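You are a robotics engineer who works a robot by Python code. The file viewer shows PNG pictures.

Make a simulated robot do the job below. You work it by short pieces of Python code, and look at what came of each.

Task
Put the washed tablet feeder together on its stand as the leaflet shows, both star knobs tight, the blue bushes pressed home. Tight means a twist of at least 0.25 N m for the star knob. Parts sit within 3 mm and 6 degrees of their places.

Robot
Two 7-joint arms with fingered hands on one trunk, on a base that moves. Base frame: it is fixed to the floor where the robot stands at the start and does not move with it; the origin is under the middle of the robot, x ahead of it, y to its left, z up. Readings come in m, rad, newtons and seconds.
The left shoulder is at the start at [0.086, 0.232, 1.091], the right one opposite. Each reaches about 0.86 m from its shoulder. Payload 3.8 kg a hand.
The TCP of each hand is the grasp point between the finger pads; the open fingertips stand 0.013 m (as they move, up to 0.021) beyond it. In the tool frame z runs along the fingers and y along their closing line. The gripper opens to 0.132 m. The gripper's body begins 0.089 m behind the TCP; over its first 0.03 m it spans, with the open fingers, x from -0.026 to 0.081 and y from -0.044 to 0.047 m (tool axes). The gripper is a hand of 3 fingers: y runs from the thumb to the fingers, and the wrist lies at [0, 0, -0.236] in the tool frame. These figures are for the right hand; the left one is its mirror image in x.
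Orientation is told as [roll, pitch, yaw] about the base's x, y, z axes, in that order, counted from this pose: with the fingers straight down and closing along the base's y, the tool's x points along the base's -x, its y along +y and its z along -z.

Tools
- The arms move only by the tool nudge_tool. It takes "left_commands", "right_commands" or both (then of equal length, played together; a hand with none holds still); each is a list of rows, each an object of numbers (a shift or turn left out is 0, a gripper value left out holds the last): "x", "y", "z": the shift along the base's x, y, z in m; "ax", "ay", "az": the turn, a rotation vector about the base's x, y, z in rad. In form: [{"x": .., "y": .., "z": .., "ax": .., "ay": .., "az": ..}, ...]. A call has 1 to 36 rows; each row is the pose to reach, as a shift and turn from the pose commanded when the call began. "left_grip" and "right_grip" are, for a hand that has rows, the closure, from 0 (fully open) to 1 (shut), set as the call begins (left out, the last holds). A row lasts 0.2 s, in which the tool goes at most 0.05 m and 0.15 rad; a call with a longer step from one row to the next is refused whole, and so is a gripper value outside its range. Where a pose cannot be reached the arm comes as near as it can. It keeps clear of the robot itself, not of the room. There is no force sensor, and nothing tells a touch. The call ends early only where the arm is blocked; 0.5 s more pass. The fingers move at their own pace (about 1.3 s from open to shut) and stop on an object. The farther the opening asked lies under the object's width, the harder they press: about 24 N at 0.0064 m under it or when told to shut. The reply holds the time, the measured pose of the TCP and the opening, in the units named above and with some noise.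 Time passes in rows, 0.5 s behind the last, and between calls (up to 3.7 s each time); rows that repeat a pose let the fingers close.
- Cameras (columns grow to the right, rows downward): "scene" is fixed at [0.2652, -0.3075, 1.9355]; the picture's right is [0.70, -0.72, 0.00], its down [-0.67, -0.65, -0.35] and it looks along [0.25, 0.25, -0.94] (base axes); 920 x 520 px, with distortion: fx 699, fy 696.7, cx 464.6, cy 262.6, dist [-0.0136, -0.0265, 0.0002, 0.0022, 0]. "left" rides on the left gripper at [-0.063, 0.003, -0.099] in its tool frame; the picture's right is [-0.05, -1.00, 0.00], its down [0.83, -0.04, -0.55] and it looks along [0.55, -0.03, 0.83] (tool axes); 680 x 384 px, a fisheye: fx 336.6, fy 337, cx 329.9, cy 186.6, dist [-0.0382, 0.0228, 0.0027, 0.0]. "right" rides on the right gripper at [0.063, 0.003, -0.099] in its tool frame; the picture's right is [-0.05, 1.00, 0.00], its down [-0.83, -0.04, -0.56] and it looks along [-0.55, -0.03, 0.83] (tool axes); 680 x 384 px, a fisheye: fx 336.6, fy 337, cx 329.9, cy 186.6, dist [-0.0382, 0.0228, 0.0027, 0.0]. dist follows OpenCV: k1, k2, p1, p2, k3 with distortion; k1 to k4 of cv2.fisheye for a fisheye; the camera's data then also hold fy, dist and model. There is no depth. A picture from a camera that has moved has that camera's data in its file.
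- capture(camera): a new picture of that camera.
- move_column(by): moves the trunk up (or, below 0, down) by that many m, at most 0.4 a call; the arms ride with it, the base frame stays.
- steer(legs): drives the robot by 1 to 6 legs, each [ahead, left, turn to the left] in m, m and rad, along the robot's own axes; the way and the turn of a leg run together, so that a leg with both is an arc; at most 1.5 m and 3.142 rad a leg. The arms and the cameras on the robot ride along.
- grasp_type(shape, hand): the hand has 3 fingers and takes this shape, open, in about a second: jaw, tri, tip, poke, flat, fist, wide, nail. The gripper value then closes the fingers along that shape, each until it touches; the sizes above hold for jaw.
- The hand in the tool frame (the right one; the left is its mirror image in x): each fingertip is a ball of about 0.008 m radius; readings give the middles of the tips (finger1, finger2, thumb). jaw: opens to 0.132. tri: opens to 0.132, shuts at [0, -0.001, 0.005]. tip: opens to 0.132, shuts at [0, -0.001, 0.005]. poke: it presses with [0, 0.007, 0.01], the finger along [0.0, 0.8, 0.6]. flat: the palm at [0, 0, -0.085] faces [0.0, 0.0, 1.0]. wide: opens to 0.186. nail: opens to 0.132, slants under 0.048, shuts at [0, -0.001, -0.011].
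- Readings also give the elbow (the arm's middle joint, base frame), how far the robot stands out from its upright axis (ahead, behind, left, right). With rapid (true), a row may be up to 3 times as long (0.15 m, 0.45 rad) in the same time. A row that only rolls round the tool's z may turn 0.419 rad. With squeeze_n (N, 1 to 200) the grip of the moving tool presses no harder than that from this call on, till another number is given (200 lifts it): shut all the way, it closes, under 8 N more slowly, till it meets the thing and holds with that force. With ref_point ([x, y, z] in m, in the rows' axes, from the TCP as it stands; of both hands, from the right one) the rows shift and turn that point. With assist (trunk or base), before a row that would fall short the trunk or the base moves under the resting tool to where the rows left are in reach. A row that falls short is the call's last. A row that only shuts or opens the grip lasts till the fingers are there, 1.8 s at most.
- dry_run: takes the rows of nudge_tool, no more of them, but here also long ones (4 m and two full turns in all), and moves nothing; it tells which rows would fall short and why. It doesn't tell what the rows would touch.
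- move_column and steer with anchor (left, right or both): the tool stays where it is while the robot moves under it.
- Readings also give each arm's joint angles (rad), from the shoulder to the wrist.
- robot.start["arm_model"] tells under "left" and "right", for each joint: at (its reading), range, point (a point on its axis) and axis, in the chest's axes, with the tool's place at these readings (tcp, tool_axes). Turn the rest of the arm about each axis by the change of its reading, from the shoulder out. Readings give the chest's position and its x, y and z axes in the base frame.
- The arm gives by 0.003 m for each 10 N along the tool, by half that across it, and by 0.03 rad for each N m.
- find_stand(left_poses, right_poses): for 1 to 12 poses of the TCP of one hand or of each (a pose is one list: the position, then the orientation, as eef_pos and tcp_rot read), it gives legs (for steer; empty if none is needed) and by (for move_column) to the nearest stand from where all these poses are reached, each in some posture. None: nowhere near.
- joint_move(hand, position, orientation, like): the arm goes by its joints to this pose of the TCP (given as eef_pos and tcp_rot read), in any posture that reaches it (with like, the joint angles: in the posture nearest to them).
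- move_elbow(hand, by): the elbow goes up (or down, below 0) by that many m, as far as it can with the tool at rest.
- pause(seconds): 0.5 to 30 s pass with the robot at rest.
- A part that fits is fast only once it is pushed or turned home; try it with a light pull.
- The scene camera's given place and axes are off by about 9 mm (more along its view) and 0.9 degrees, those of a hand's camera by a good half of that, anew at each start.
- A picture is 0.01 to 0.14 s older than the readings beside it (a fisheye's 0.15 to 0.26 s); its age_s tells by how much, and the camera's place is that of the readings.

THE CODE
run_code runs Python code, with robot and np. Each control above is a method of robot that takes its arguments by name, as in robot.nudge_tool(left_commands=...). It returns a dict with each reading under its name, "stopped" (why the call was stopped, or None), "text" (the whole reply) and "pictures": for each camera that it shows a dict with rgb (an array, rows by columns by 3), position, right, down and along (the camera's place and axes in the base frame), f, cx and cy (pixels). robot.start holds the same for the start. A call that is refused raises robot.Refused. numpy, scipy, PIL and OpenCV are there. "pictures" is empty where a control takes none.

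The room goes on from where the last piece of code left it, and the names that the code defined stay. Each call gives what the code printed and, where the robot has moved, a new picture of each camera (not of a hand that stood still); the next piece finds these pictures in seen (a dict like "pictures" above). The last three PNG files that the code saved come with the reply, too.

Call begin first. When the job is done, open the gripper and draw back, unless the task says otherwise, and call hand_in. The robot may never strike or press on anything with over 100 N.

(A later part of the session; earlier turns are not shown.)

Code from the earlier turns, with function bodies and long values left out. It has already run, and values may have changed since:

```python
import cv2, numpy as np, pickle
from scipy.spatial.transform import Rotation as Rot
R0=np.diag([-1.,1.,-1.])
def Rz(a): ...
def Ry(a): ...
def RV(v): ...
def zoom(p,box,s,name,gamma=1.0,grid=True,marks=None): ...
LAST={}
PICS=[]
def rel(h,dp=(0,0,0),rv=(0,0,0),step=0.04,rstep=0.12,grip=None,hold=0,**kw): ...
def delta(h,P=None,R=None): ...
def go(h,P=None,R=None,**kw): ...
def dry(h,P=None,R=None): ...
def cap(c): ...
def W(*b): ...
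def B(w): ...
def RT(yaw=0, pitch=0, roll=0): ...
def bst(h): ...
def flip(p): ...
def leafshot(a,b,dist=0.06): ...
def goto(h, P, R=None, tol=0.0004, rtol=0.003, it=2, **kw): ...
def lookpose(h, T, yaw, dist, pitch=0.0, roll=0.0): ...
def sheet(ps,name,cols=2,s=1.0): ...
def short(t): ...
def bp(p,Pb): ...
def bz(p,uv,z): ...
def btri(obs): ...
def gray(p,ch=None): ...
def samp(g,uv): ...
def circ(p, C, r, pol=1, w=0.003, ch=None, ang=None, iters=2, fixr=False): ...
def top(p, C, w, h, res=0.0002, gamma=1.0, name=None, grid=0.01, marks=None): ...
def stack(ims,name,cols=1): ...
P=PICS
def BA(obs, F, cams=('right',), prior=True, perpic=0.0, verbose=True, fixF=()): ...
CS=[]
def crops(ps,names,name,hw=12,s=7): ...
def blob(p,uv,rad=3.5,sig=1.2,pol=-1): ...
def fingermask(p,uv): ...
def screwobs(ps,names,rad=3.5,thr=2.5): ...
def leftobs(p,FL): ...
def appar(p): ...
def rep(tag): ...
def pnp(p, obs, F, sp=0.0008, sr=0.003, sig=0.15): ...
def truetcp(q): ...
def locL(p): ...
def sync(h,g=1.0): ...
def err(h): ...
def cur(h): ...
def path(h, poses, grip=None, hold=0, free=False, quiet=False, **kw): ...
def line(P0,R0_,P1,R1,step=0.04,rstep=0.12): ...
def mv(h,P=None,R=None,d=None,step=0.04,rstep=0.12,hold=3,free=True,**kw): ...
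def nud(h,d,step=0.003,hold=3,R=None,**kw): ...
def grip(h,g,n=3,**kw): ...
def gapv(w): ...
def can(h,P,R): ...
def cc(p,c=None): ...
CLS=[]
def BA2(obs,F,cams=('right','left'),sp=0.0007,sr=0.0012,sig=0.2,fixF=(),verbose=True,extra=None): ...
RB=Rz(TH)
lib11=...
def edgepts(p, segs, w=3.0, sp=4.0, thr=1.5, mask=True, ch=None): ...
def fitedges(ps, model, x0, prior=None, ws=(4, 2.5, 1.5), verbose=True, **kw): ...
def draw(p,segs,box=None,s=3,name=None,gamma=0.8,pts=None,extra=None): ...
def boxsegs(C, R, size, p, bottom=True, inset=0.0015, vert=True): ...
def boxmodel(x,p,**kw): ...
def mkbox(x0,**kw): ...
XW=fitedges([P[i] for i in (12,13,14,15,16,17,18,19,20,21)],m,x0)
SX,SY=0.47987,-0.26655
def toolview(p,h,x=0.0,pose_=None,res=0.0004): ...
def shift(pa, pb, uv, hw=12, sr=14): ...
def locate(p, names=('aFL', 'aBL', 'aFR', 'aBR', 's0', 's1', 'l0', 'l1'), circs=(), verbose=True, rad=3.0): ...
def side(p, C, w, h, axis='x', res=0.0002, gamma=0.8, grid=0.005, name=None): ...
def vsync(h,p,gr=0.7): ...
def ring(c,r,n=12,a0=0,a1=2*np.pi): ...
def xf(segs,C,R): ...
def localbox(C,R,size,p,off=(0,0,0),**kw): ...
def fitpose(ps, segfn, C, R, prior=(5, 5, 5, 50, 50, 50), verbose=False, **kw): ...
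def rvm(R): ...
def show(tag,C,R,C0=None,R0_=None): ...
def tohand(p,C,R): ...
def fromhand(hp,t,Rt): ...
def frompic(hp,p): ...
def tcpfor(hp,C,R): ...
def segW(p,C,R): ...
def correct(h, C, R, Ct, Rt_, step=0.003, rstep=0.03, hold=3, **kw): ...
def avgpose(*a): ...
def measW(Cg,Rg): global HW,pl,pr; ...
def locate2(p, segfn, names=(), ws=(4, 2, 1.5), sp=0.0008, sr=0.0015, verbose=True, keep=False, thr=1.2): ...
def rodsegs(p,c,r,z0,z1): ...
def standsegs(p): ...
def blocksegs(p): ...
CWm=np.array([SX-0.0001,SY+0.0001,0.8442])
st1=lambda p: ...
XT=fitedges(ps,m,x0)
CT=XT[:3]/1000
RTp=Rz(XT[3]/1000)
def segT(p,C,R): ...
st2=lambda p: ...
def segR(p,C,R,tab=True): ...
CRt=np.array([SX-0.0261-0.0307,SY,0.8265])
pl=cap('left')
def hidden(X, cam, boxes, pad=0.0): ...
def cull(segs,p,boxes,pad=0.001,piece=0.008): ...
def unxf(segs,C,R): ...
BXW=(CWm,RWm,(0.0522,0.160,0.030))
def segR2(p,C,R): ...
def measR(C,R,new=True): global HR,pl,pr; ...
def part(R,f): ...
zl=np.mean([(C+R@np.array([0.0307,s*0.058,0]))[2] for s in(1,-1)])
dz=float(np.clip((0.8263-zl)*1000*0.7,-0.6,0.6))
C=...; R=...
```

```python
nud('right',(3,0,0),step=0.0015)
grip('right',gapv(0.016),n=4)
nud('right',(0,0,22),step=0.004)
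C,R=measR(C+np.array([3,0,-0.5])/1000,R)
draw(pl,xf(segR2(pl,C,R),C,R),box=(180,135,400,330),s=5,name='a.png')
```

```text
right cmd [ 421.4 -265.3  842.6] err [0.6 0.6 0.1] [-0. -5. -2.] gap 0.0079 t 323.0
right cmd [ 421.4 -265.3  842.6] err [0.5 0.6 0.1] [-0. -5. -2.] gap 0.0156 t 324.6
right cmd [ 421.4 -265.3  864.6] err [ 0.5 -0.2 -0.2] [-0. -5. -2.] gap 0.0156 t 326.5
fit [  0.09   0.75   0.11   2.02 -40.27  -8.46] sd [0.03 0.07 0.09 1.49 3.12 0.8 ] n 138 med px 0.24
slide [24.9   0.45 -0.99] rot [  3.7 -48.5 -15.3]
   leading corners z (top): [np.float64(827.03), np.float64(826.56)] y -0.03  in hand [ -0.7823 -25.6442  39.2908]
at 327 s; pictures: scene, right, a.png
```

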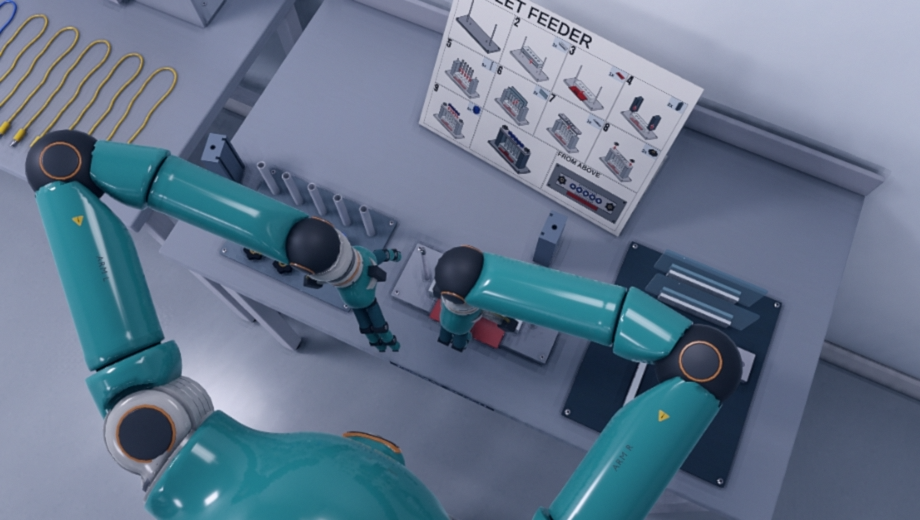

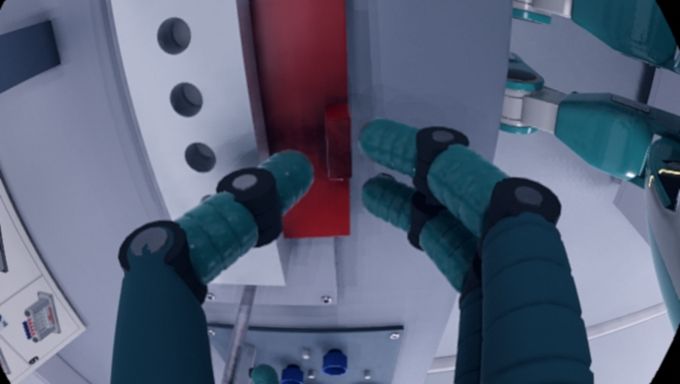

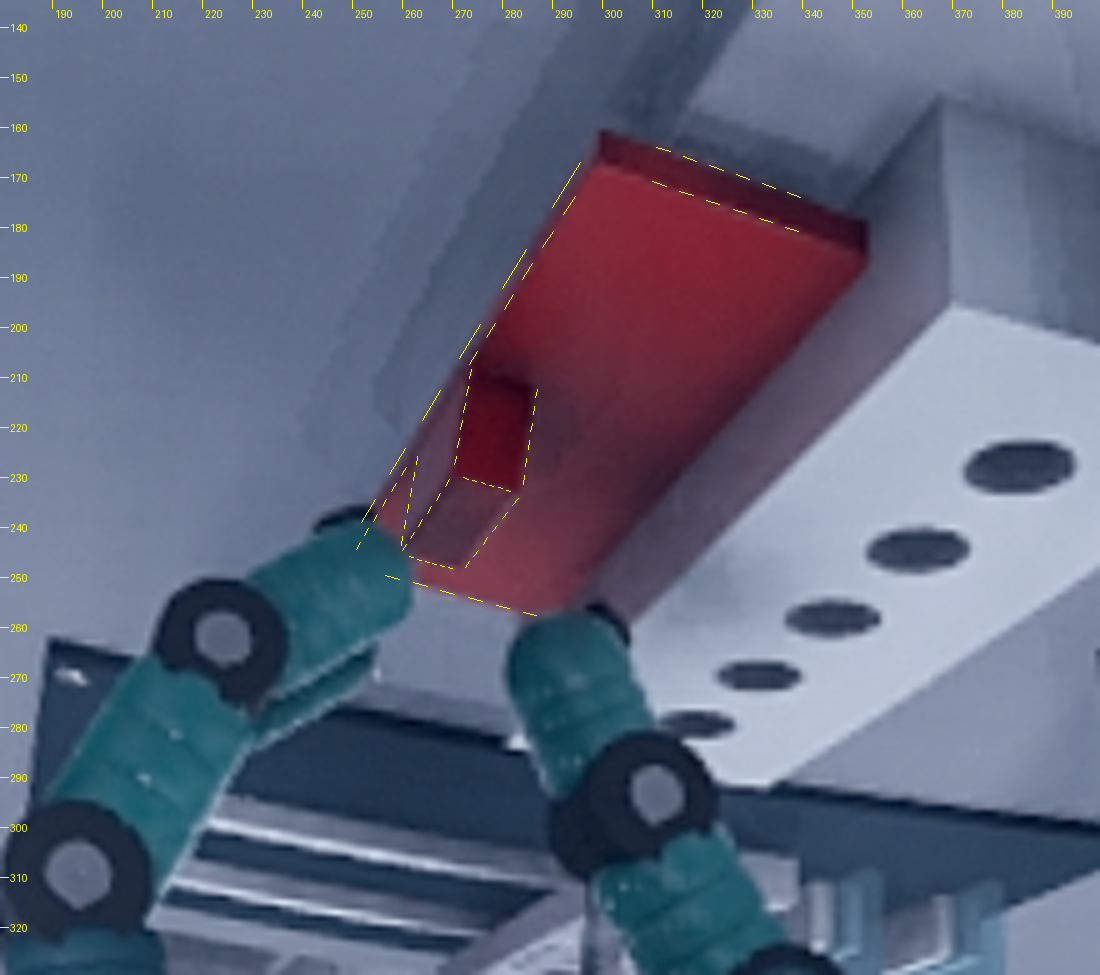

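```python
mv('right',(0.43,SY+0.002,0.885),RT(np.pi/2),step=0.01,free=False)
grip('right',gapv(0.105),n=4)
mv('right',(0.465,SY+0.002,0.885),step=0.012,free=False)
mv('right',(0.465,SY+0.002,0.832),step=0.01,free=False); print(LAST['right_fingertips'])
C,R=measR(C,R)
nud('right',(15,0,0),step=0.002); C,R=measR(C+np.array([0.011,0,0.0005]),part(R,0.6))
draw(pl,xf(segR2(pl,C,R),C,R),box=(180,135,400,330),s=5,name='a.png')
```

```text
right cmd [ 430.  -264.6  885. ] err [ 1.   0.4 -1.1] [-4. -3. -6.] gap 0.0156 t 328.0
right cmd [ 430.  -264.6  885. ] err [ 1.   0.4 -1.1] [-4. -3. -6.] gap 0.1037 t 330.0
right cmd [ 465.  -264.6  885. ] err [ 1.  -1.3 -2.9] [-5. -3. -4.] gap 0.1037 t 331.3
right cmd [ 465.  -264.6  832. ] err [ 0.4  0.3 -1.3] [-5. -3. -4.] gap 0.1037 t 333.2
[[0.0121, 0.0603, 0.0056], [-0.0118, 0.0597, 0.004], [0.0001, -0.0619, 0.0053]]
fit [ 0.14 -0.29 -0.15 -0.67  1.14  0.11] sd [0.04 0.06 0.08 1.19 3.06 0.93] n 119 med px 0.18
slide [25.04  0.15 -1.14] rot [  3.  -47.4 -15.2]
   leading corners z (top): [np.float64(826.81), np.float64(826.42)] y -0.32  in hand [ 0.3422 16.7256  5.7994]
right cmd [ 480.  -264.6  832. ] err [ 0.5 -0.1 -1.1] [-4. -5. -6.] gap 0.104 t 335.5
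fit [ 0.1  -0.14 -0.35  1.75 25.34  5.61] sd [0.04 0.09 0.1  1.87 2.47 1.08] n 109 med px 0.15
slide [36.14  0.01 -0.99] rot [ 2.9  6.4 -0.5]
   leading corners z (top): [np.float64(825.28), np.float64(824.94)] y -0.0  in hand [ 1.2859 21.7875  5.4796]
at 336 s; pictures: scene, right, a.png
```

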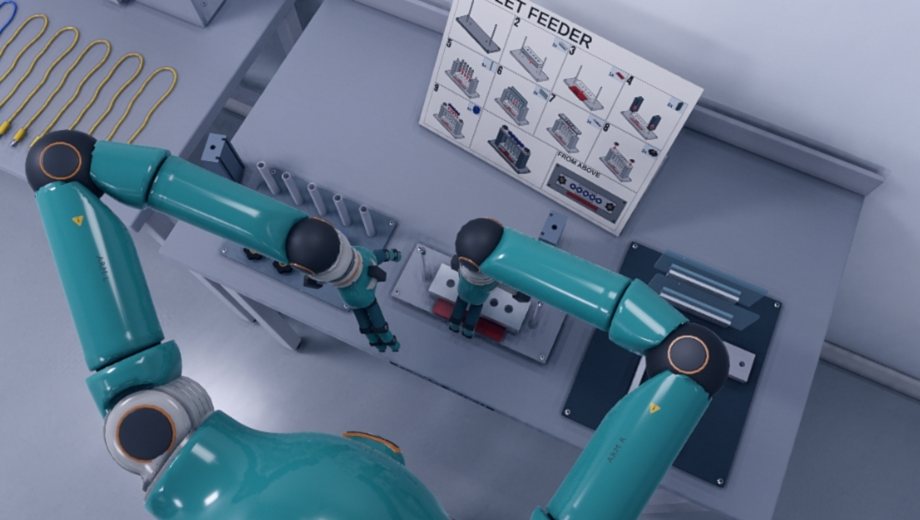

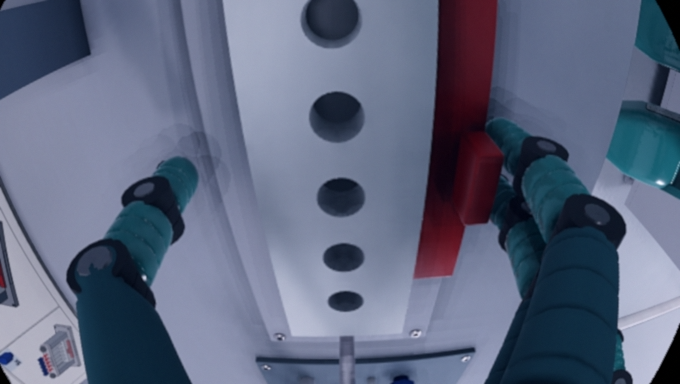

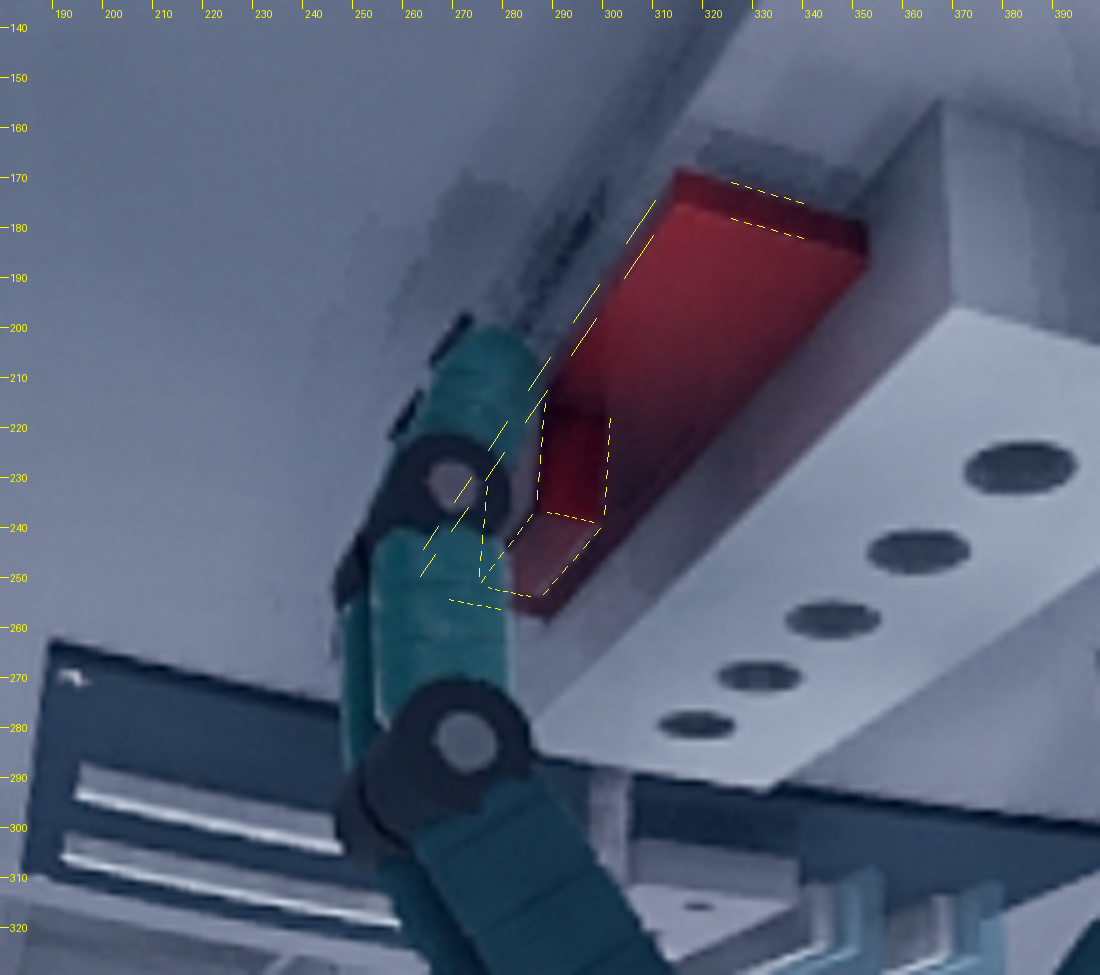

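```python
for d in [7,2,2,2]:
    x0_=C[0]
    nud('right',(d,0,0),step=0.001); C,R=measR(C+np.array([d*0.001*(1 if d>3 else 0.5),0,0]),R); print(LAST['right_fingertips'])
    if C[0]-x0_<0.0005: break
```

```text
right cmd [ 487.  -264.6  832. ] err [ 1.8 -0.8  0. ] [-4. -5. -6.] gap 0.104 t 337.6
fit [-0.02 -0.46  0.13 -7.89 11.66  6.57] sd [0.07 0.11 0.14 4.09 2.44 2.03] n 111 med px 0.18
slide [43.12 -0.44 -0.86] rot [-5.  18.1  6. ]
   leading corners z (top): [np.float64(824.6), np.float64(825.17)] y -0.26  in hand [ 1.7632 21.701   5.4017]
[[0.0124, 0.0605, 0.0064], [-0.0118, 0.0609, 0.0056], [0.0001, -0.0619, 0.0053]]
right cmd [ 489.  -264.6  832. ] err [ 0.5 -0.2  0.2] [-4. -7. -6.] gap 0.104 t 338.7
fit [ -0.02   0.37  -0.45  18.26 -10.17  -7.95] sd [0.07 0.13 0.14 3.87 2.33 1.92] n 118 med px 0.16
slide [44.1  -0.07 -1.31] rot [13.3  7.9 -1.8]
   leading corners z (top): [np.float64(825.52), np.float64(823.97)] y -0.13  in hand [ 0.8898 22.0325  6.9209]
[[0.0124, 0.0605, 0.0064], [-0.0118, 0.0609, 0.0056], [0.0001, -0.0619, 0.0053]]
right cmd [ 491.  -264.6  832. ] err [-0.1 -0.8 -1.1] [-4. -5. -6.] gap 0.104 t 339.8
fit [  0.78   0.4   -0.36 -50.78   5.5   21.7 ] sd [0.07 0.13 0.13 3.12 2.63 1.54] n 98 med px 0.21
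slide [45.88  0.33 -1.67] rot [-37.6  13.5  19.7]
   leading corners z (top): [np.float64(822.03), np.float64(826.37)] y 0.92  in hand [ 0.4719 22.4639  7.3804]
[[0.0124, 0.0605, 0.0064], [-0.0118, 0.0609, 0.0056], [0.0001, -0.0619, 0.0053]]
right cmd [ 493.  -264.6  832. ] err [0.7 0.4 0. ] [-2. -5. -6.] gap 0.1065 t 341.1
fit [ -0.09  -0.69   1.54  18.6   -2.84 -10.18] sd [0.07 0.15 0.15 4.46 2.02 2.16] n 100 med px 0.14
slide [46.79 -0.36 -0.13] rot [-18.9  10.6   9.6]
   leading corners z (top): [np.float64(824.74), np.float64(826.93)] y -0.07  in hand [ 1.3494 22.7979  5.384 ]
[[0.0122, 0.0606, 0.0042], [-0.0118, 0.0609, 0.0056], [-0.0002, -0.0623, 0.005]]
at 341 s; pictures: scene, right
```

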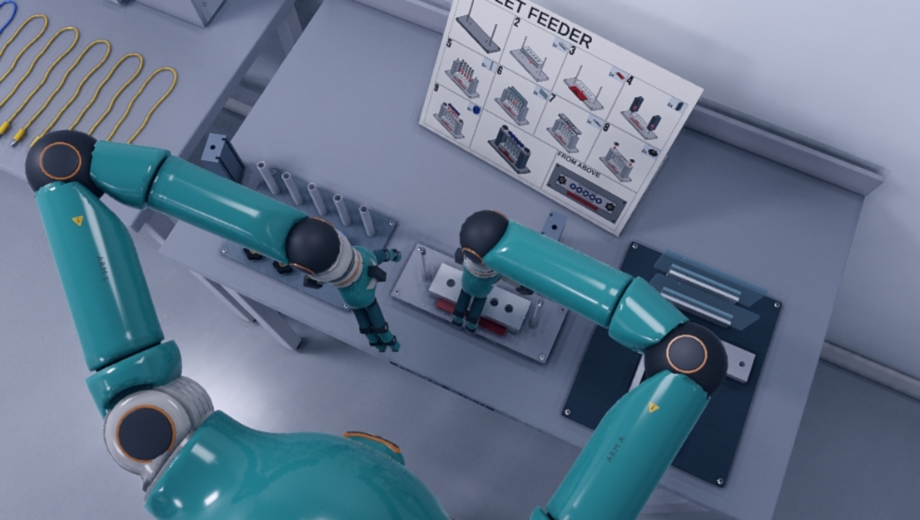

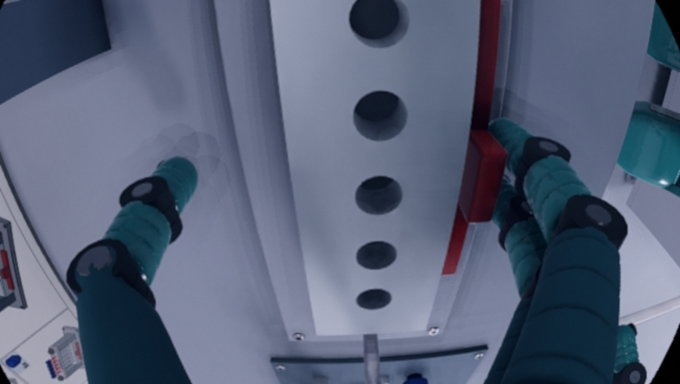

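```python
Ls=[q for q in PICS if q['cam']=='left'][-5:]
cn=bp(Ls[0],CRt+np.array([0.0361-0.0307,0.0614,-0.0035]))[0]; print(cn)
for q in Ls: print(q['id'],shift(Ls[0],q,cn+[1,0],hw=7,sr=22),'block',shift(Ls[0],q,(385,229),hw=14,sr=3))
nud('right',(2,0,0),step=0.001); q=cap('left'); print(q['id'],shift(Ls[0],q,cn+[1,0],hw=7,sr=22),'block',shift(Ls[0],q,(385,229),hw=14,sr=3),LAST['right_fingertips'])
print('px per mm',(bp(q,CRt+np.array([0.046-0.0307,0.0614,0]))-bp(q,CRt+np.array([0.036-0.0307,0.0614,0])))/10)
stack([zoom(z,(260,140,400,280),5,None,gamma=0.8) for z in (Ls[-2],q)],'a.png',cols=2)
```

```text
[314.7759 171.2157]
179 [0.01 0.02 1.  ] block [0.01 0.   1.  ]
181 [9.72 3.53 0.94] block [0.   0.03 1.  ]
183 [12.    4.26  0.95] block [0.03 0.01 1.  ]
185 [14.94  5.18  0.94] block [0.08 0.   1.  ]
187 [16.32  5.64  0.92] block [1.11 0.21 0.99]
right cmd [ 495.  -264.6  832. ] err [-1.1 -0.8 -1.5] [-5. -5. -6.] gap 0.1064 t 342.6
189 [16.34  5.91  0.93] block [1.32 0.09 0.99] [[0.0122, 0.0606, 0.0042], [-0.0118, 0.0609, 0.0056], [-0.0002, -0.0623, 0.005]]
px per mm [[1.5651 0.4414]]
at 343 s; pictures: scene, a.png
```

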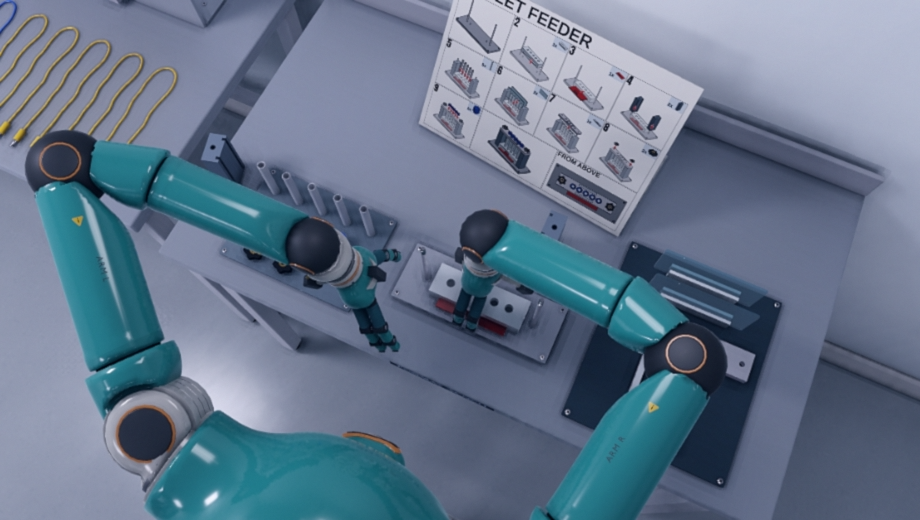

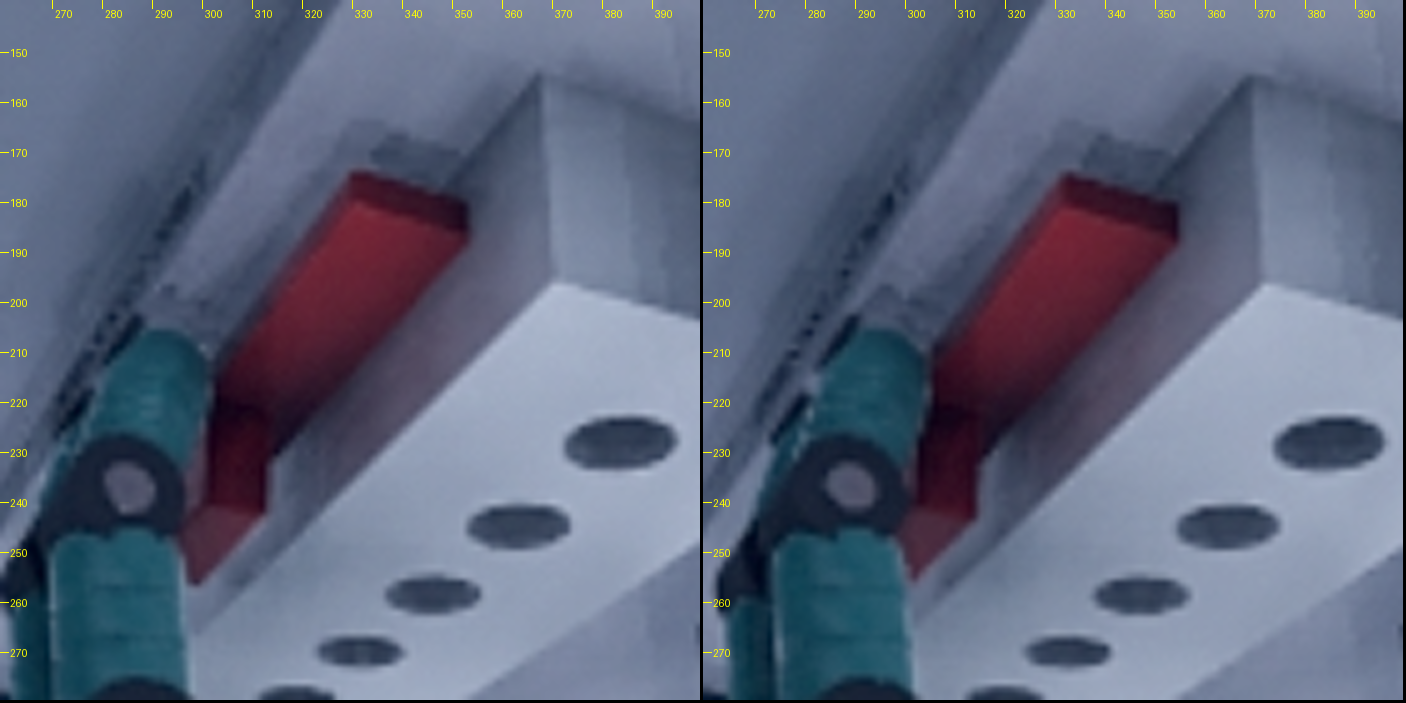

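```python
nud('right',(-12,0,0),step=0.003)
mv('right',(None,None,0.92),step=0.015,free=False); pa=cap('right')
mv('right',(None,None,1.02),step=0.03); pb=cap('right')
mv('left',(0.40,-0.145,0.98),step=0.03); pc_=cap('left')
mv('left',(0.40,0.0,1.03),RT(1.57))
mv('right',(0.46,-0.29,1.02),RT(0),grip=gapv(0.06)); pd_=cap('right')
mv('right',(0.56,-0.33,1.02),RT(0)); pe=cap('right')
for q in (pa,pb,pc_,pd_): locate2(q,lambda p: cull(standsegs(p),p,[BXW,(np.array([0.45,SY,0.845]),np.eye(3),(0.03,0.125,0.025))]),names=('aFL','aBL','aFR','aBR'))
C,R=fitpose([pa,pb,pc_,pd_],segW,CWm,np.eye(3),verbose=True,prior=(5,5,5,2,2,50)); show('block',C,R,(SX,SY,0.8442)); CWm,RWm=C,R; BXW=(CWm,RWm,(0.0522,0.160,0.030))
top(pd_,(SX,SY,0.8255),0.3,0.12,0.00025,name='a.png')
x0=[615.5,-330,910.4,1571,29.3,51.8,110]; m=mkbox(x0); locate2(pe,st2,names=('s1',)); XA=fitedges([pd_,pe],m,x0,prior=[5,5,.3,50,.1,.1,.1],thr=1.0)
draw(pe,m(XA,pe),s=4,name='b.png')
```

```text
right cmd [ 483.  -264.6  832. ] err [ 1.3  1.4 -1.1] [-2. -5. -7.] gap 0.1035 t 344.1
right cmd [ 483.  -264.6  920. ] err [ 2.8  0.5 -2. ] [-4. -3. -7.] gap 0.1035 t 346.0
right cmd [ 483.1 -264.7 1019.8] err [ 0.4 -0.5 -0.8] [-2. -5. -7.] gap 0.1035 t 347.5
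left cmd [ 400.3 -145.2  979.9] err [ 1.5 -1.1 -0.6] [-1.  0.  3.] gap 0.1322 t 349.0
left cmd [ 399.9    0.2 1030.5] err [-0.6  1.   2.6] [ 2. -3. -5.] gap 0.1322 t 350.7
right cmd [ 460.1 -289.6 1019.9] err [ 0.3  2.  -0.7] [-4. -4. -2.] gap 0.0595 t 354.2
right cmd [ 560.2 -330.1 1019.9] err [ 0.9 -0.3 -0.6] [-2.  2. -1.] gap 0.0595 t 355.6
loc 190 n 63 2 [-0.6  1.1 -0.5 -1.1 -0.7 -0. ] med px 0.1
loc 191 n 75 2 [ 0.8  1.  -0.8 -1.1  0.7  0.7] med px 0.16
loc 192 n 106 3 [-0.   0.9 -0.1 -1.3  0.8 -0.3] med px 0.12
loc 193 n 115 4 [ 0.1  0.8 -0.8 -0.5 -0.4  1.7] med px 0.13
fit [ 0.54  0.2   0.64 -1.23 -1.17 -0.06] sd [0.02 0.03 0.05 0.87 1.89 0.45] n 628 med px 0.16
block [0.44 0.3  0.64] rot [-1.2 -1.2 -0.1]
loc 194 n 265 0 [ 0.3  0.5 -1.9  0.7 -1.3  2. ] med px 0.12
fit [ 615.1  -332.57  910.23 1577.     29.34   51.8   109.96] sd [0.17 0.06 0.28 2.82 0.08 0.09 0.12] n 152 med px 0.27
at 356 s; pictures: scene, right, left, a.png, b.png
```

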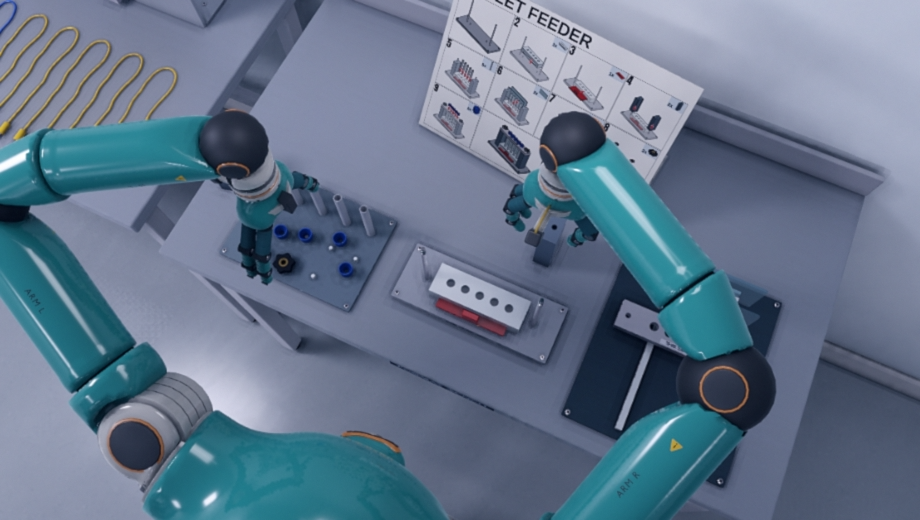

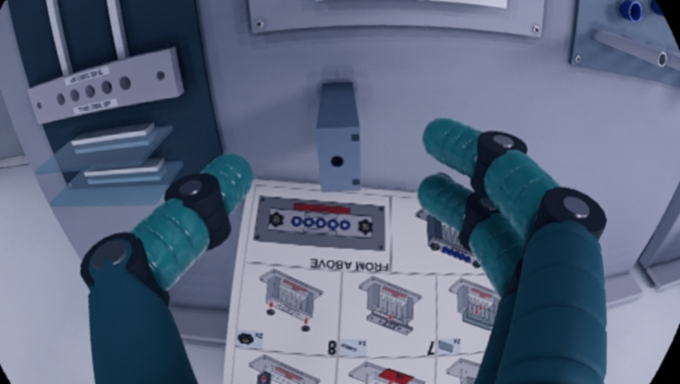

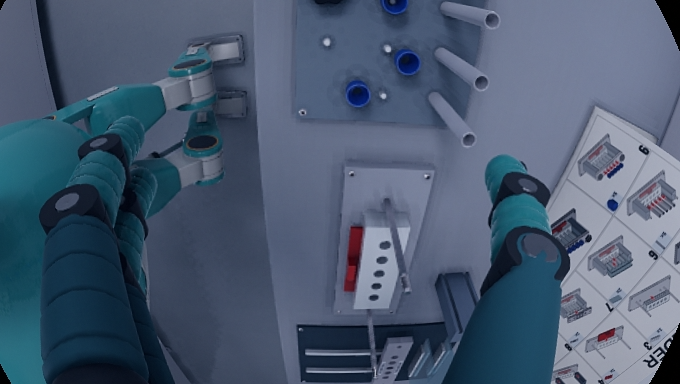

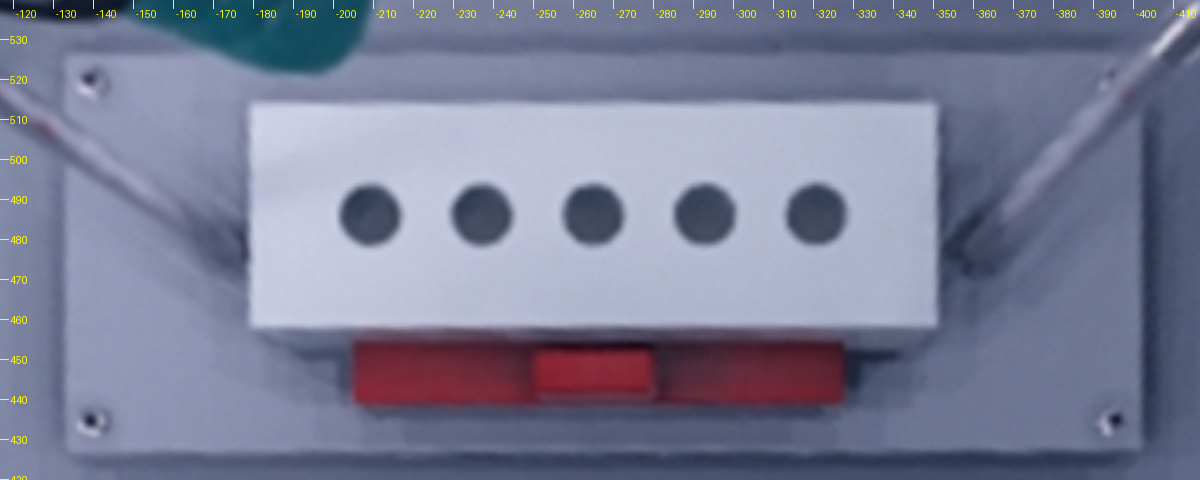

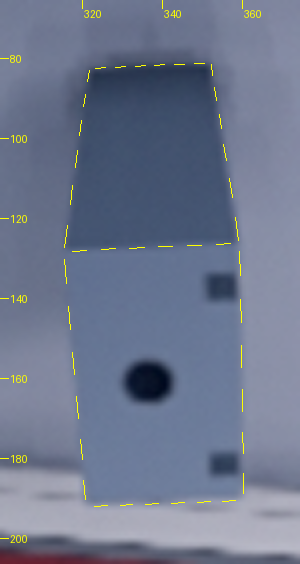

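```python
ps=CS+CLS+[P[12],P[129],P[10]]
RODS={}
for nm,sg in (('L',1),('R',-1)):
    def m(x,p):
        out=[]
        for (a,b) in rodsegs(p,(0,0),1,0,1)[:0]: pass
        c0=np.array(x[:2])/1000; c1=np.array(x[2:4])/1000
        s0=rodsegs(p,c0,x[4]/1000,0.82,0.82); s1=rodsegs(p,c1,x[4]/1000,0.95,0.95)
        return [(s0[i][0],s0[i][0]+(s1[i][0]-s0[i][0])*0.86) for i in range(2)]
    y=(SY+sg*0.097)*1000
    x=fitedges(ps,m,[SX*1000,y,SX*1000,y,4],ws=(2.5,1.5,1.2),thr=0.8); RODS[nm]=x
    print(nm,x[:4]-[SX*1000,y,SX*1000,y])
SZP=(0.0293,0.0518,0.110)
def segP(p,C,R):
    s=localbox(C,R,SZP,p,inset=0.002)
    return s+ring((-0.00175,0,0),0.0045,10)
G=np.array([XA[0]/1000,XA[1]/1000+0.0012,0.895])
mv('right',(G[0],G[1],1.0),RT(0.005)); mv('right',(G[0],G[1],0.93),step=0.02)
p=cap('right'); locate2(p,st2,names=('s1',)); C,R=fitpose([p],segP,XA[:3]/1000,Rz(XA[3]/1000),verbose=True); hp=tohand(p,C,R); print(hp[0]*1000,rvm(hp[1]))
```

```text
<string>:27: RuntimeWarning: invalid value encountered in sqrt
fit [ 479.93 -169.63  479.88 -169.61    3.67] sd [0.06 0.06 0.07 0.06 0.02] n 493 med px 0.18
L [ 0.0556 -0.0805  0.0086 -0.0632]
fit [ 479.87 -363.85  480.   -363.32    3.66] sd [0.08 0.08 0.08 0.08 0.02] n 449 med px 0.27
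R [-0.0038 -0.2994  0.1282  0.2299]
right cmd [ 614.9 -331.4  999.6] err [-1.  -0.4 -2.2] [3. 1. 3.] gap 0.0595 t 356.6
right cmd [ 615.2 -331.7  929.7] err [ 0.5 -1.6 -1.7] [ 3. -1.  3.] gap 0.0595 t 358.1
loc 195 n 115 1 [-0.8 -0.2 -0.5  0.2 -1.1  0. ] med px 0.11
fit [-0.09  0.19 -0.52 -2.4   0.78 -2.74] sd [0.06 0.03 0.11 1.07 0.8  1.65] n 123 med px 0.17
[ 0.3167  0.7026 19.8201] [-2216.1 -2222.5    -1.7]
at 358 s; pictures: scene, right
```

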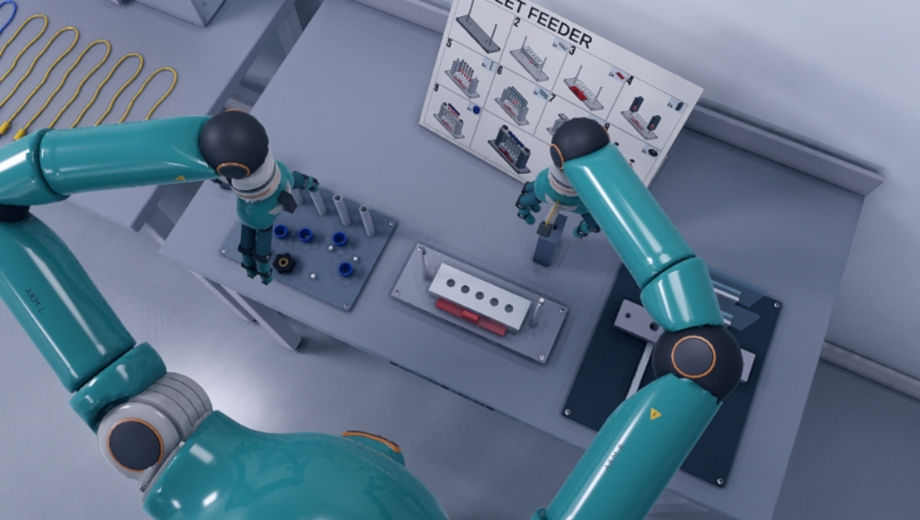

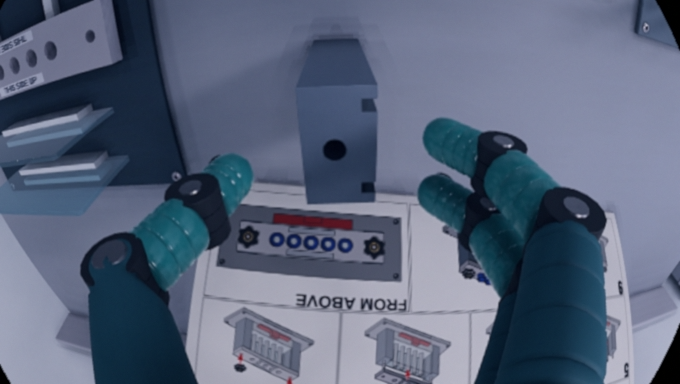

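```python
nud('right',(-0.3,1.4,0)); mv('right',(None,None,0.8955),step=0.012,free=False)
grip('right',gapv(0.036),n=3); grip('right',1.0,n=6,squeeze_n=22); print(LAST['right_fingertips'])
p0=cap('right'); locate2(p0,st2,names=('s1',)); C,R=fitpose([p0],segP,C,R,verbose=True); show('gripped',C,R,XA[:3]/1000,Rz(np.pi/2)); HP=tohand(p0,C,R); print(HP[0]*1000)
nud('right',(0,0,20),step=0.005)
RPt=Rz(np.pi/2); CPt=np.array([SX,SY-0.097+0.00175,0.8141+0.110])
Pf,Rf=tcpfor(HP,CPt,RPt); print(Pf)
mv('right',(None,None,1.065),step=0.025)
mv('right',(Pf[0],Pf[1],1.065),Rf,step=0.025)
mv('right',(Pf[0],Pf[1],Pf[2]+0.146),step=0.005)
RLo=RB@Rz(1.8)@Ry(0.5)@R0; Pl=(0.44,-0.215,1.0)
if can('left',Pl,RLo): mv('left',(0.42,-0.12,1.03),RLo); mv('left',Pl,step=0.025)
pl=cap('left'); pr=cap('right')
```

```text
right cmd [ 614.9 -330.3  929.7] err [ 0.4 -2.2  0.7] [ 3. -1.  2.] gap 0.0595 t 359.0
right cmd [ 614.9 -330.3  895.5] err [ 1.  1. -1.] [ 3. -1.  2.] gap 0.0595 t 360.3
right cmd [ 614.9 -330.3  895.5] err [ 1.1  0.9 -0.8] [ 3. -1.  2.] gap 0.0367 t 362.1
right cmd [ 614.9 -330.3  895.5] err [ 1.1  0.8 -1.3] [ 3. -1.  2.] gap 0.0256 t 364.1
[[0.0121, 0.0198, 0.0054], [-0.012, 0.0204, 0.005], [0.0006, -0.021, 0.0036]]
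loc 196 n 81 1 [ 0.2 -0.4 -0.5  0.1 -0.6  0.2] med px 0.16
fit [  0.18   1.98   0.92 -20.08  -0.36  -3.75] sd [0.05 0.02 0.1  0.96 0.75 1.67] n 158 med px 0.24
gripped [0.09 2.17 0.41] rot [-22.5   0.5  -0.3]
[  0.6432   0.1634 -14.9467]
right cmd [ 614.9 -330.3  915.5] err [1.4 0.2 0.5] [ 3. -1.  0.] gap 0.0256 t 365.6
[ 0.4805 -0.3616  0.9092]
right cmd [ 614.7 -330.  1065. ] err [-1.2  1.2 -0.2] [ 3. -1.  2.] gap 0.0256 t 367.5
right cmd [ 480.7 -361.2 1065.3] err [0.9 1.8 1.6] [-5. -1.  1.] gap 0.0256 t 369.4
right cmd [ 480.4 -361.3 1055. ] err [-0.4  1.5 -0.6] [-4.  1.  0.] gap 0.0256 t 370.8
left cmd [ 420.  -119.8 1030. ] err [-0.2  0.9  0.1] [ 1.  0. -2.] gap 0.1322 t 372.5
left cmd [ 440.2 -214.8 1000. ] err [1.1 1.2 0. ] [ 0.  2. -0.] gap 0.1322 t 374.2
at 374 s; pictures: scene, right, left
```

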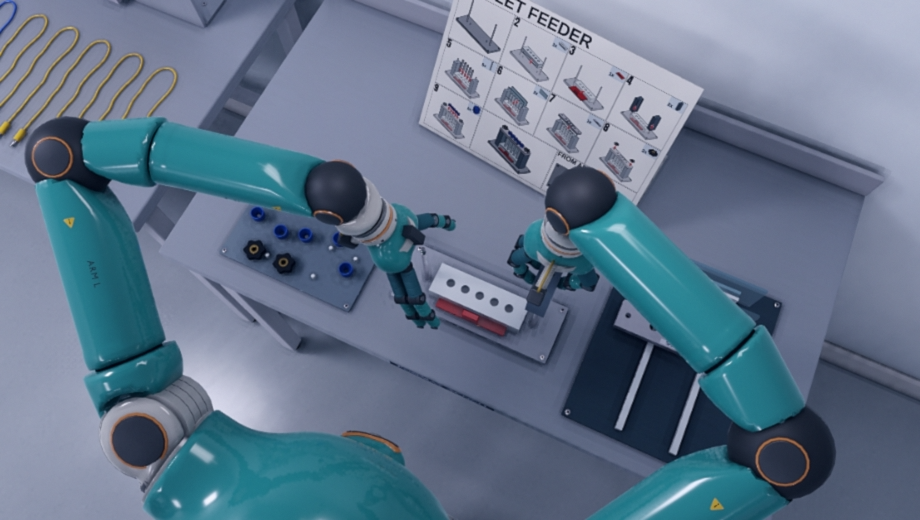

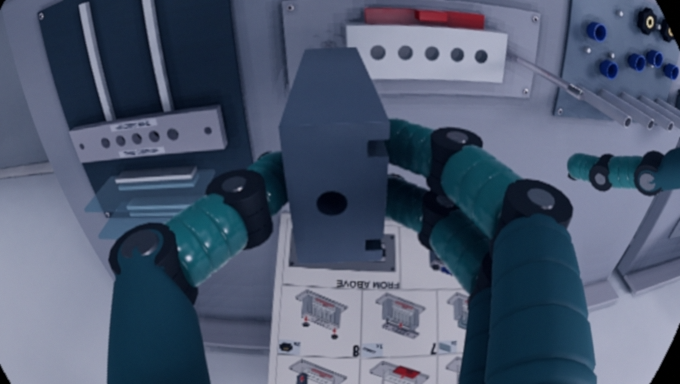

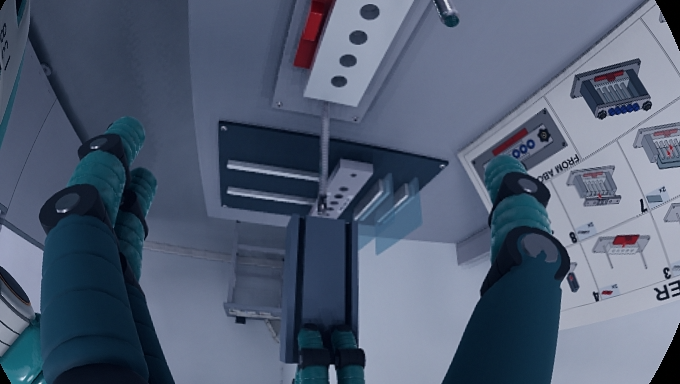

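```python
BXS=(np.array([0.447,SY,0.844]),np.eye(3),(0.016,0.123,0.024))
RODY={'L':SY+0.097,'R':SY-0.097}
BOXES={'W':BXW,'S':BXS}   # fixed boxes that hide things
POSTS={}
TRAYPLATE=True
def static(p,occ=(),rods='LR'):
    occ=list(occ); pb_=[(C,R,SZP) for C,R in POSTS.values()]
    s=cull(standsegs(p),p,occ+[BXW,BXS]+pb_)+cull(blocksegs(p),p,occ+[BXS]+pb_)
    for k in rods:
        z0=0.927 if k in POSTS else 0.82
        s+=cull(rodsegs(p,(SX,RODY[k]),0.0037,z0,0.948 if k in POSTS else 0.932),p,occ+[BXW]+pb_,pad=0.0005)
    for k,(C,R) in POSTS.items():
        s+=cull(xf(localbox(C,R,SZP,p,inset=0.002),C,R),p,occ+[BXW]+[(C2,R2,SZP) for k2,(C2,R2) in POSTS.items() if k2!=k],pad=0.0003)
    if TRAYPLATE and np.linalg.norm(B(p['position'])-CT)<0.45: s+=cull(xf(segT(p,CT,RTp),CT,RTp),p,occ+pb_)
    return s
def segPc(p,C,R): return unxf(cull(xf(segP(p,C,R),C,R),p,[BXW]+[(C2,R2,SZP) for C2,R2 in POSTS.values()]),C,R)
def measP(h,C,R,rod,new=True,tgt=None):
    global pl,pr,HP
    if new: pl=cap('left'); pr=cap('right')
    own=pr if h=='right' else pl
    for it in range(2):
        for q in (pl,pr): locate2(q,lambda p:static(p,[(C,R,SZP)]),names=('aFL','aBL','aFR','aBR','l0','l1','s0'),verbose=it==1)
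        if it==0:
            C,R=frompic(HP,own)
        C,R=fitpose([pl,pr],segPc,C,R,verbose=it==1,thr=1.0)
    HP=tohand(own,C,R)
    bt=C+R@np.array([-0.00175,0,0]); bb=C+R@np.array([-0.00175,0,-0.110]); o=np.array([SX,RODY[rod],0])
    print('bore top',((bt-o)*1000).round(2),'bottom',((bb-o)*1000).round(2),'rot',rvm(R@(Rz(np.pi/2) if rod=='R' else Rz(-np.pi/2)).T),'in hand',(HP[0]*1000).round(2))
    return C,R
C,R=measP('right',CPt+[0,0,0.146],RPt,'R',new=False)
draw(pl,xf(segPc(pl,C,R),C,R)+static(pl),box=(220,0,460,384),s=3,name='a.png')
draw(pr,xf(segPc(pr,C,R),C,R)+static(pr,[(C,R,SZP)]),box=(240,0,560,280),s=4,name='b.png')
```

```text
loc 197 n 185 2 [-0.2  0.2  0.   0.  -0.  -0.3] med px 0.13
loc 198 n 414 2 [ 0.7 -0.6 -1.4  0.4 -0.9  0.8] med px 0.12
fit [-0.01 -0.02  0.02  0.04 -0.11  0.  ] sd [0.05 0.02 0.07 0.93 0.8  1.48] n 257 med px 0.35
bore top [  -0.81    0.35 1071.73] bottom [ -1.1   -0.46 961.73] rot [-7.4  2.6 -1. ] in hand [  1.05   0.13 -15.47]
at 374 s; pictures: a.png, b.png
```

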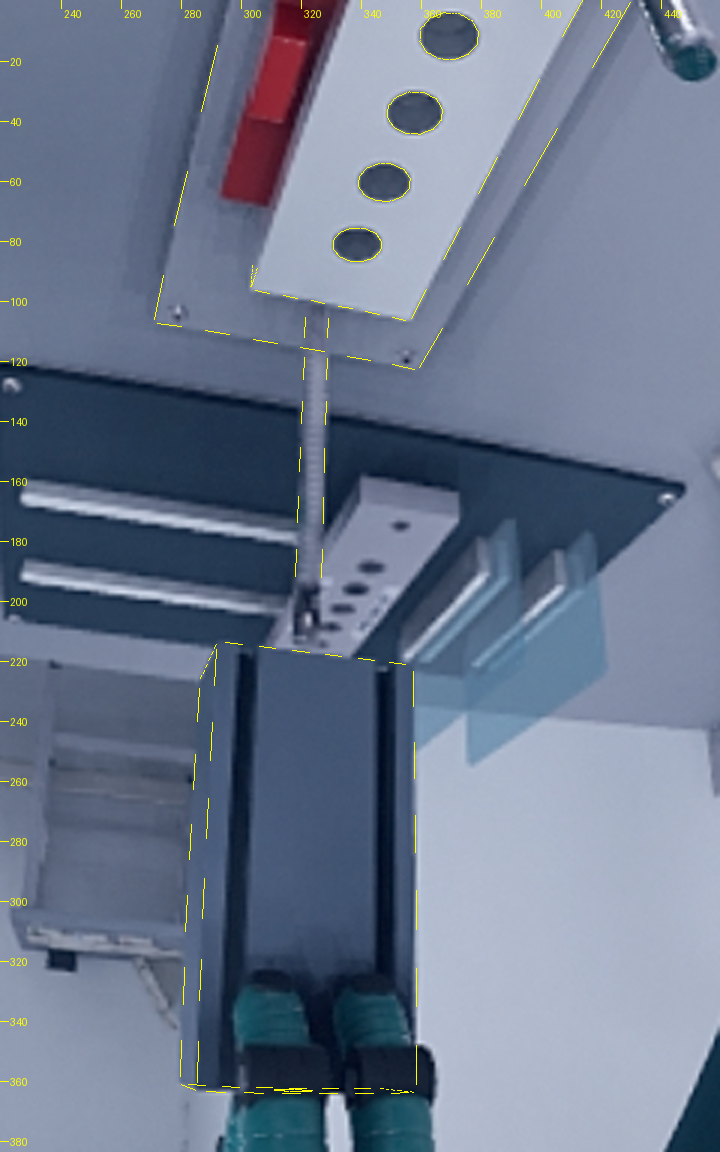

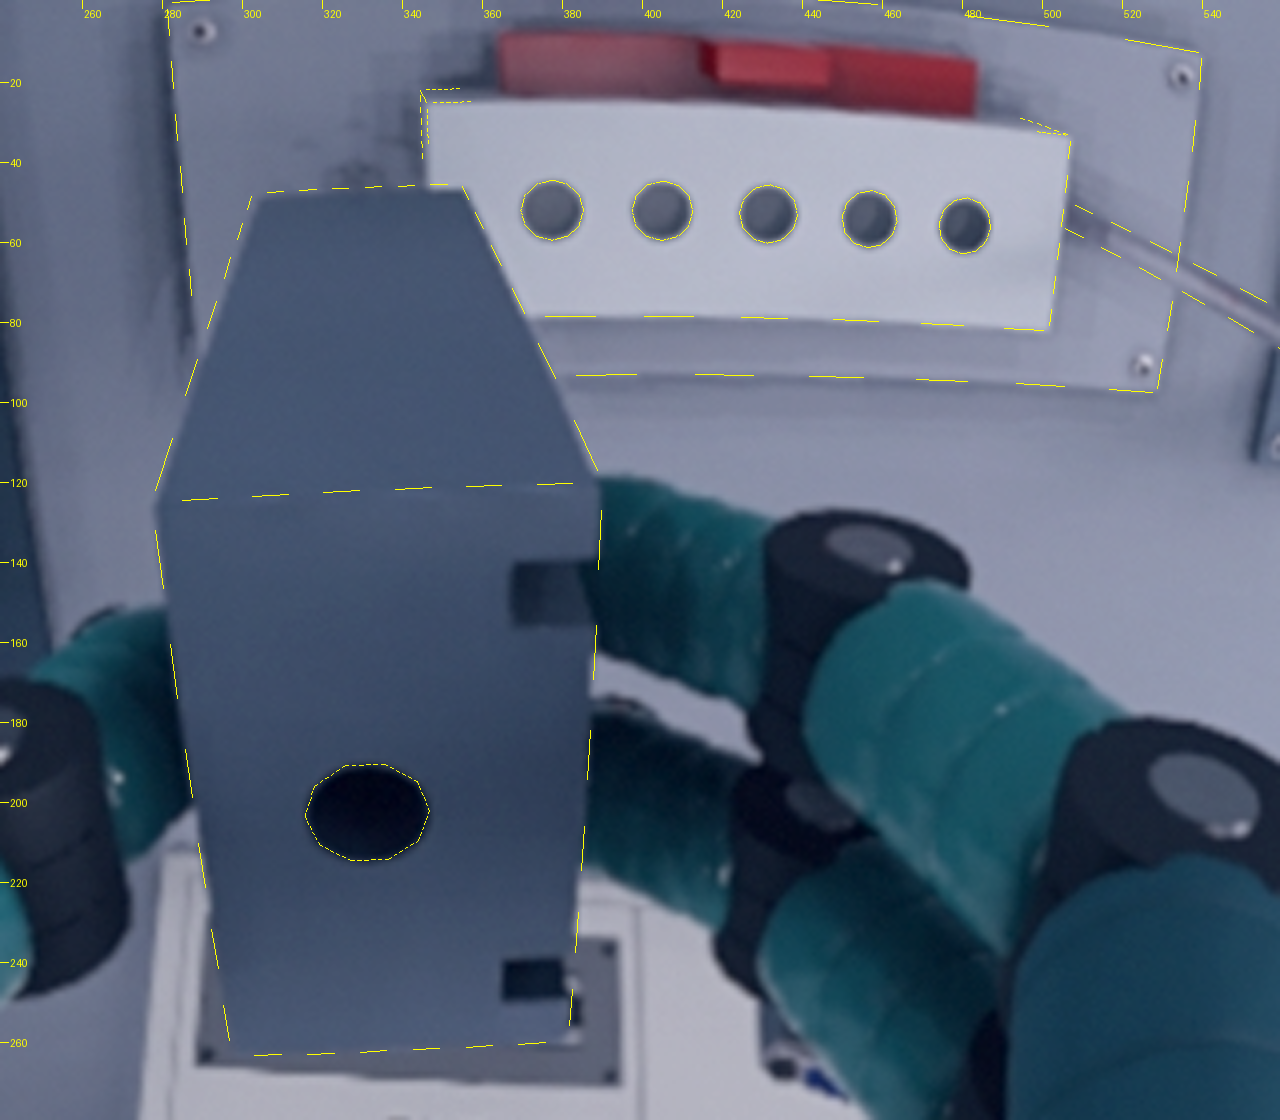

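```python
src=lib11.split('def fitedges')[0]
src=src.replace("chans=[im[...,k] for k in range(3)] if ch is None else [im@np.array(ch,float)]","iml=255*(im/255)**GAM; chans=[iml[...,k] for k in range(3)] if ch is None else [iml@np.array(ch,float)]")
src=src.replace("d=gaussian_filter1d(pr,2.0,axis=1,order=1,mode='nearest')*4","d=gaussian_filter1d(pr,2.0,axis=1,order=1,mode='nearest')*4/(GAM*(max(np.abs(pr).mean(),3)/255)**(1-1/GAM))")
open('lib19.py','w').write('GAM=2.2\n'+src); exec('GAM=2.2\n'+src)
for GAM in (1.0,2.2):
    x0=list(XW); print(GAM); fitedges([P[i] for i in (12,13,14,15,16,17,18,19,20,21)],mkbox(x0),x0,ws=(2,1.5))
    x0=[378.9,-297,910.4,-567,29.3,51.8,110]; fitedges([P[i] for i in (22,23,24,25,26,27,101,102,103,104,105,106,107)],mkbox(x0),x0,ws=(2,1.5),thr=1.0)
    x0=[479.9,-266.6,813.9,0,104,280,12]; fitedges(CS+CLS+[P[12]],mkbox(x0,bottom=False,vert=False),x0,ws=(2,1.5))
    x0=list(XT); fitedges([P[i] for i in (12,13,14,15,16,17,18,19,20,21)],mkbox(x0),x0,ws=(2,1.5))
```

```text
1.0
fit [ 408.21 -596.57  845.74    0.71   52.34  160.17   29.94] sd [0.01 0.02 0.03 0.24 0.02 0.04 0.09] n 1341 med px 0.13
fit [ 378.89 -296.99  910.4  -567.09   29.24   51.68  110.15] sd [0.02 0.02 0.04 0.91 0.03 0.05 0.13] n 1017 med px 0.2
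fit [ 479.86 -266.5   813.32    0.43  103.62  279.9    12.  ] sd [ 0.02  0.02  0.04  0.19  0.03  0.05 20.  ] n 1605 med px 0.17
fit [ 556.03 -596.54  829.22    0.42   48.21  224.12   13.45] sd [0.02 0.03 0.04 0.2  0.03 0.05 0.07] n 1333 med px 0.17
2.2
fit [ 408.15 -596.56  845.5     0.64   51.86  159.66   29.25] sd [0.01 0.02 0.03 0.23 0.02 0.04 0.09] n 1345 med px 0.11
fit [ 378.92 -296.96  910.57 -567.01   29.28   51.78  110.75] sd [0.02 0.02 0.04 0.92 0.04 0.05 0.14] n 1017 med px 0.2
fit [ 479.87 -266.42  813.43    0.7   103.28  279.57   12.  ] sd [ 0.02  0.02  0.04  0.19  0.03  0.05 20.  ] n 1615 med px 0.17
fit [ 556.01 -596.49  829.09    0.55   47.46  223.53   13.21] sd [0.02 0.03 0.04 0.21 0.03 0.06 0.08] n 1309 med px 0.19
at 374 s; pictures: none, as the robot has not moved
```

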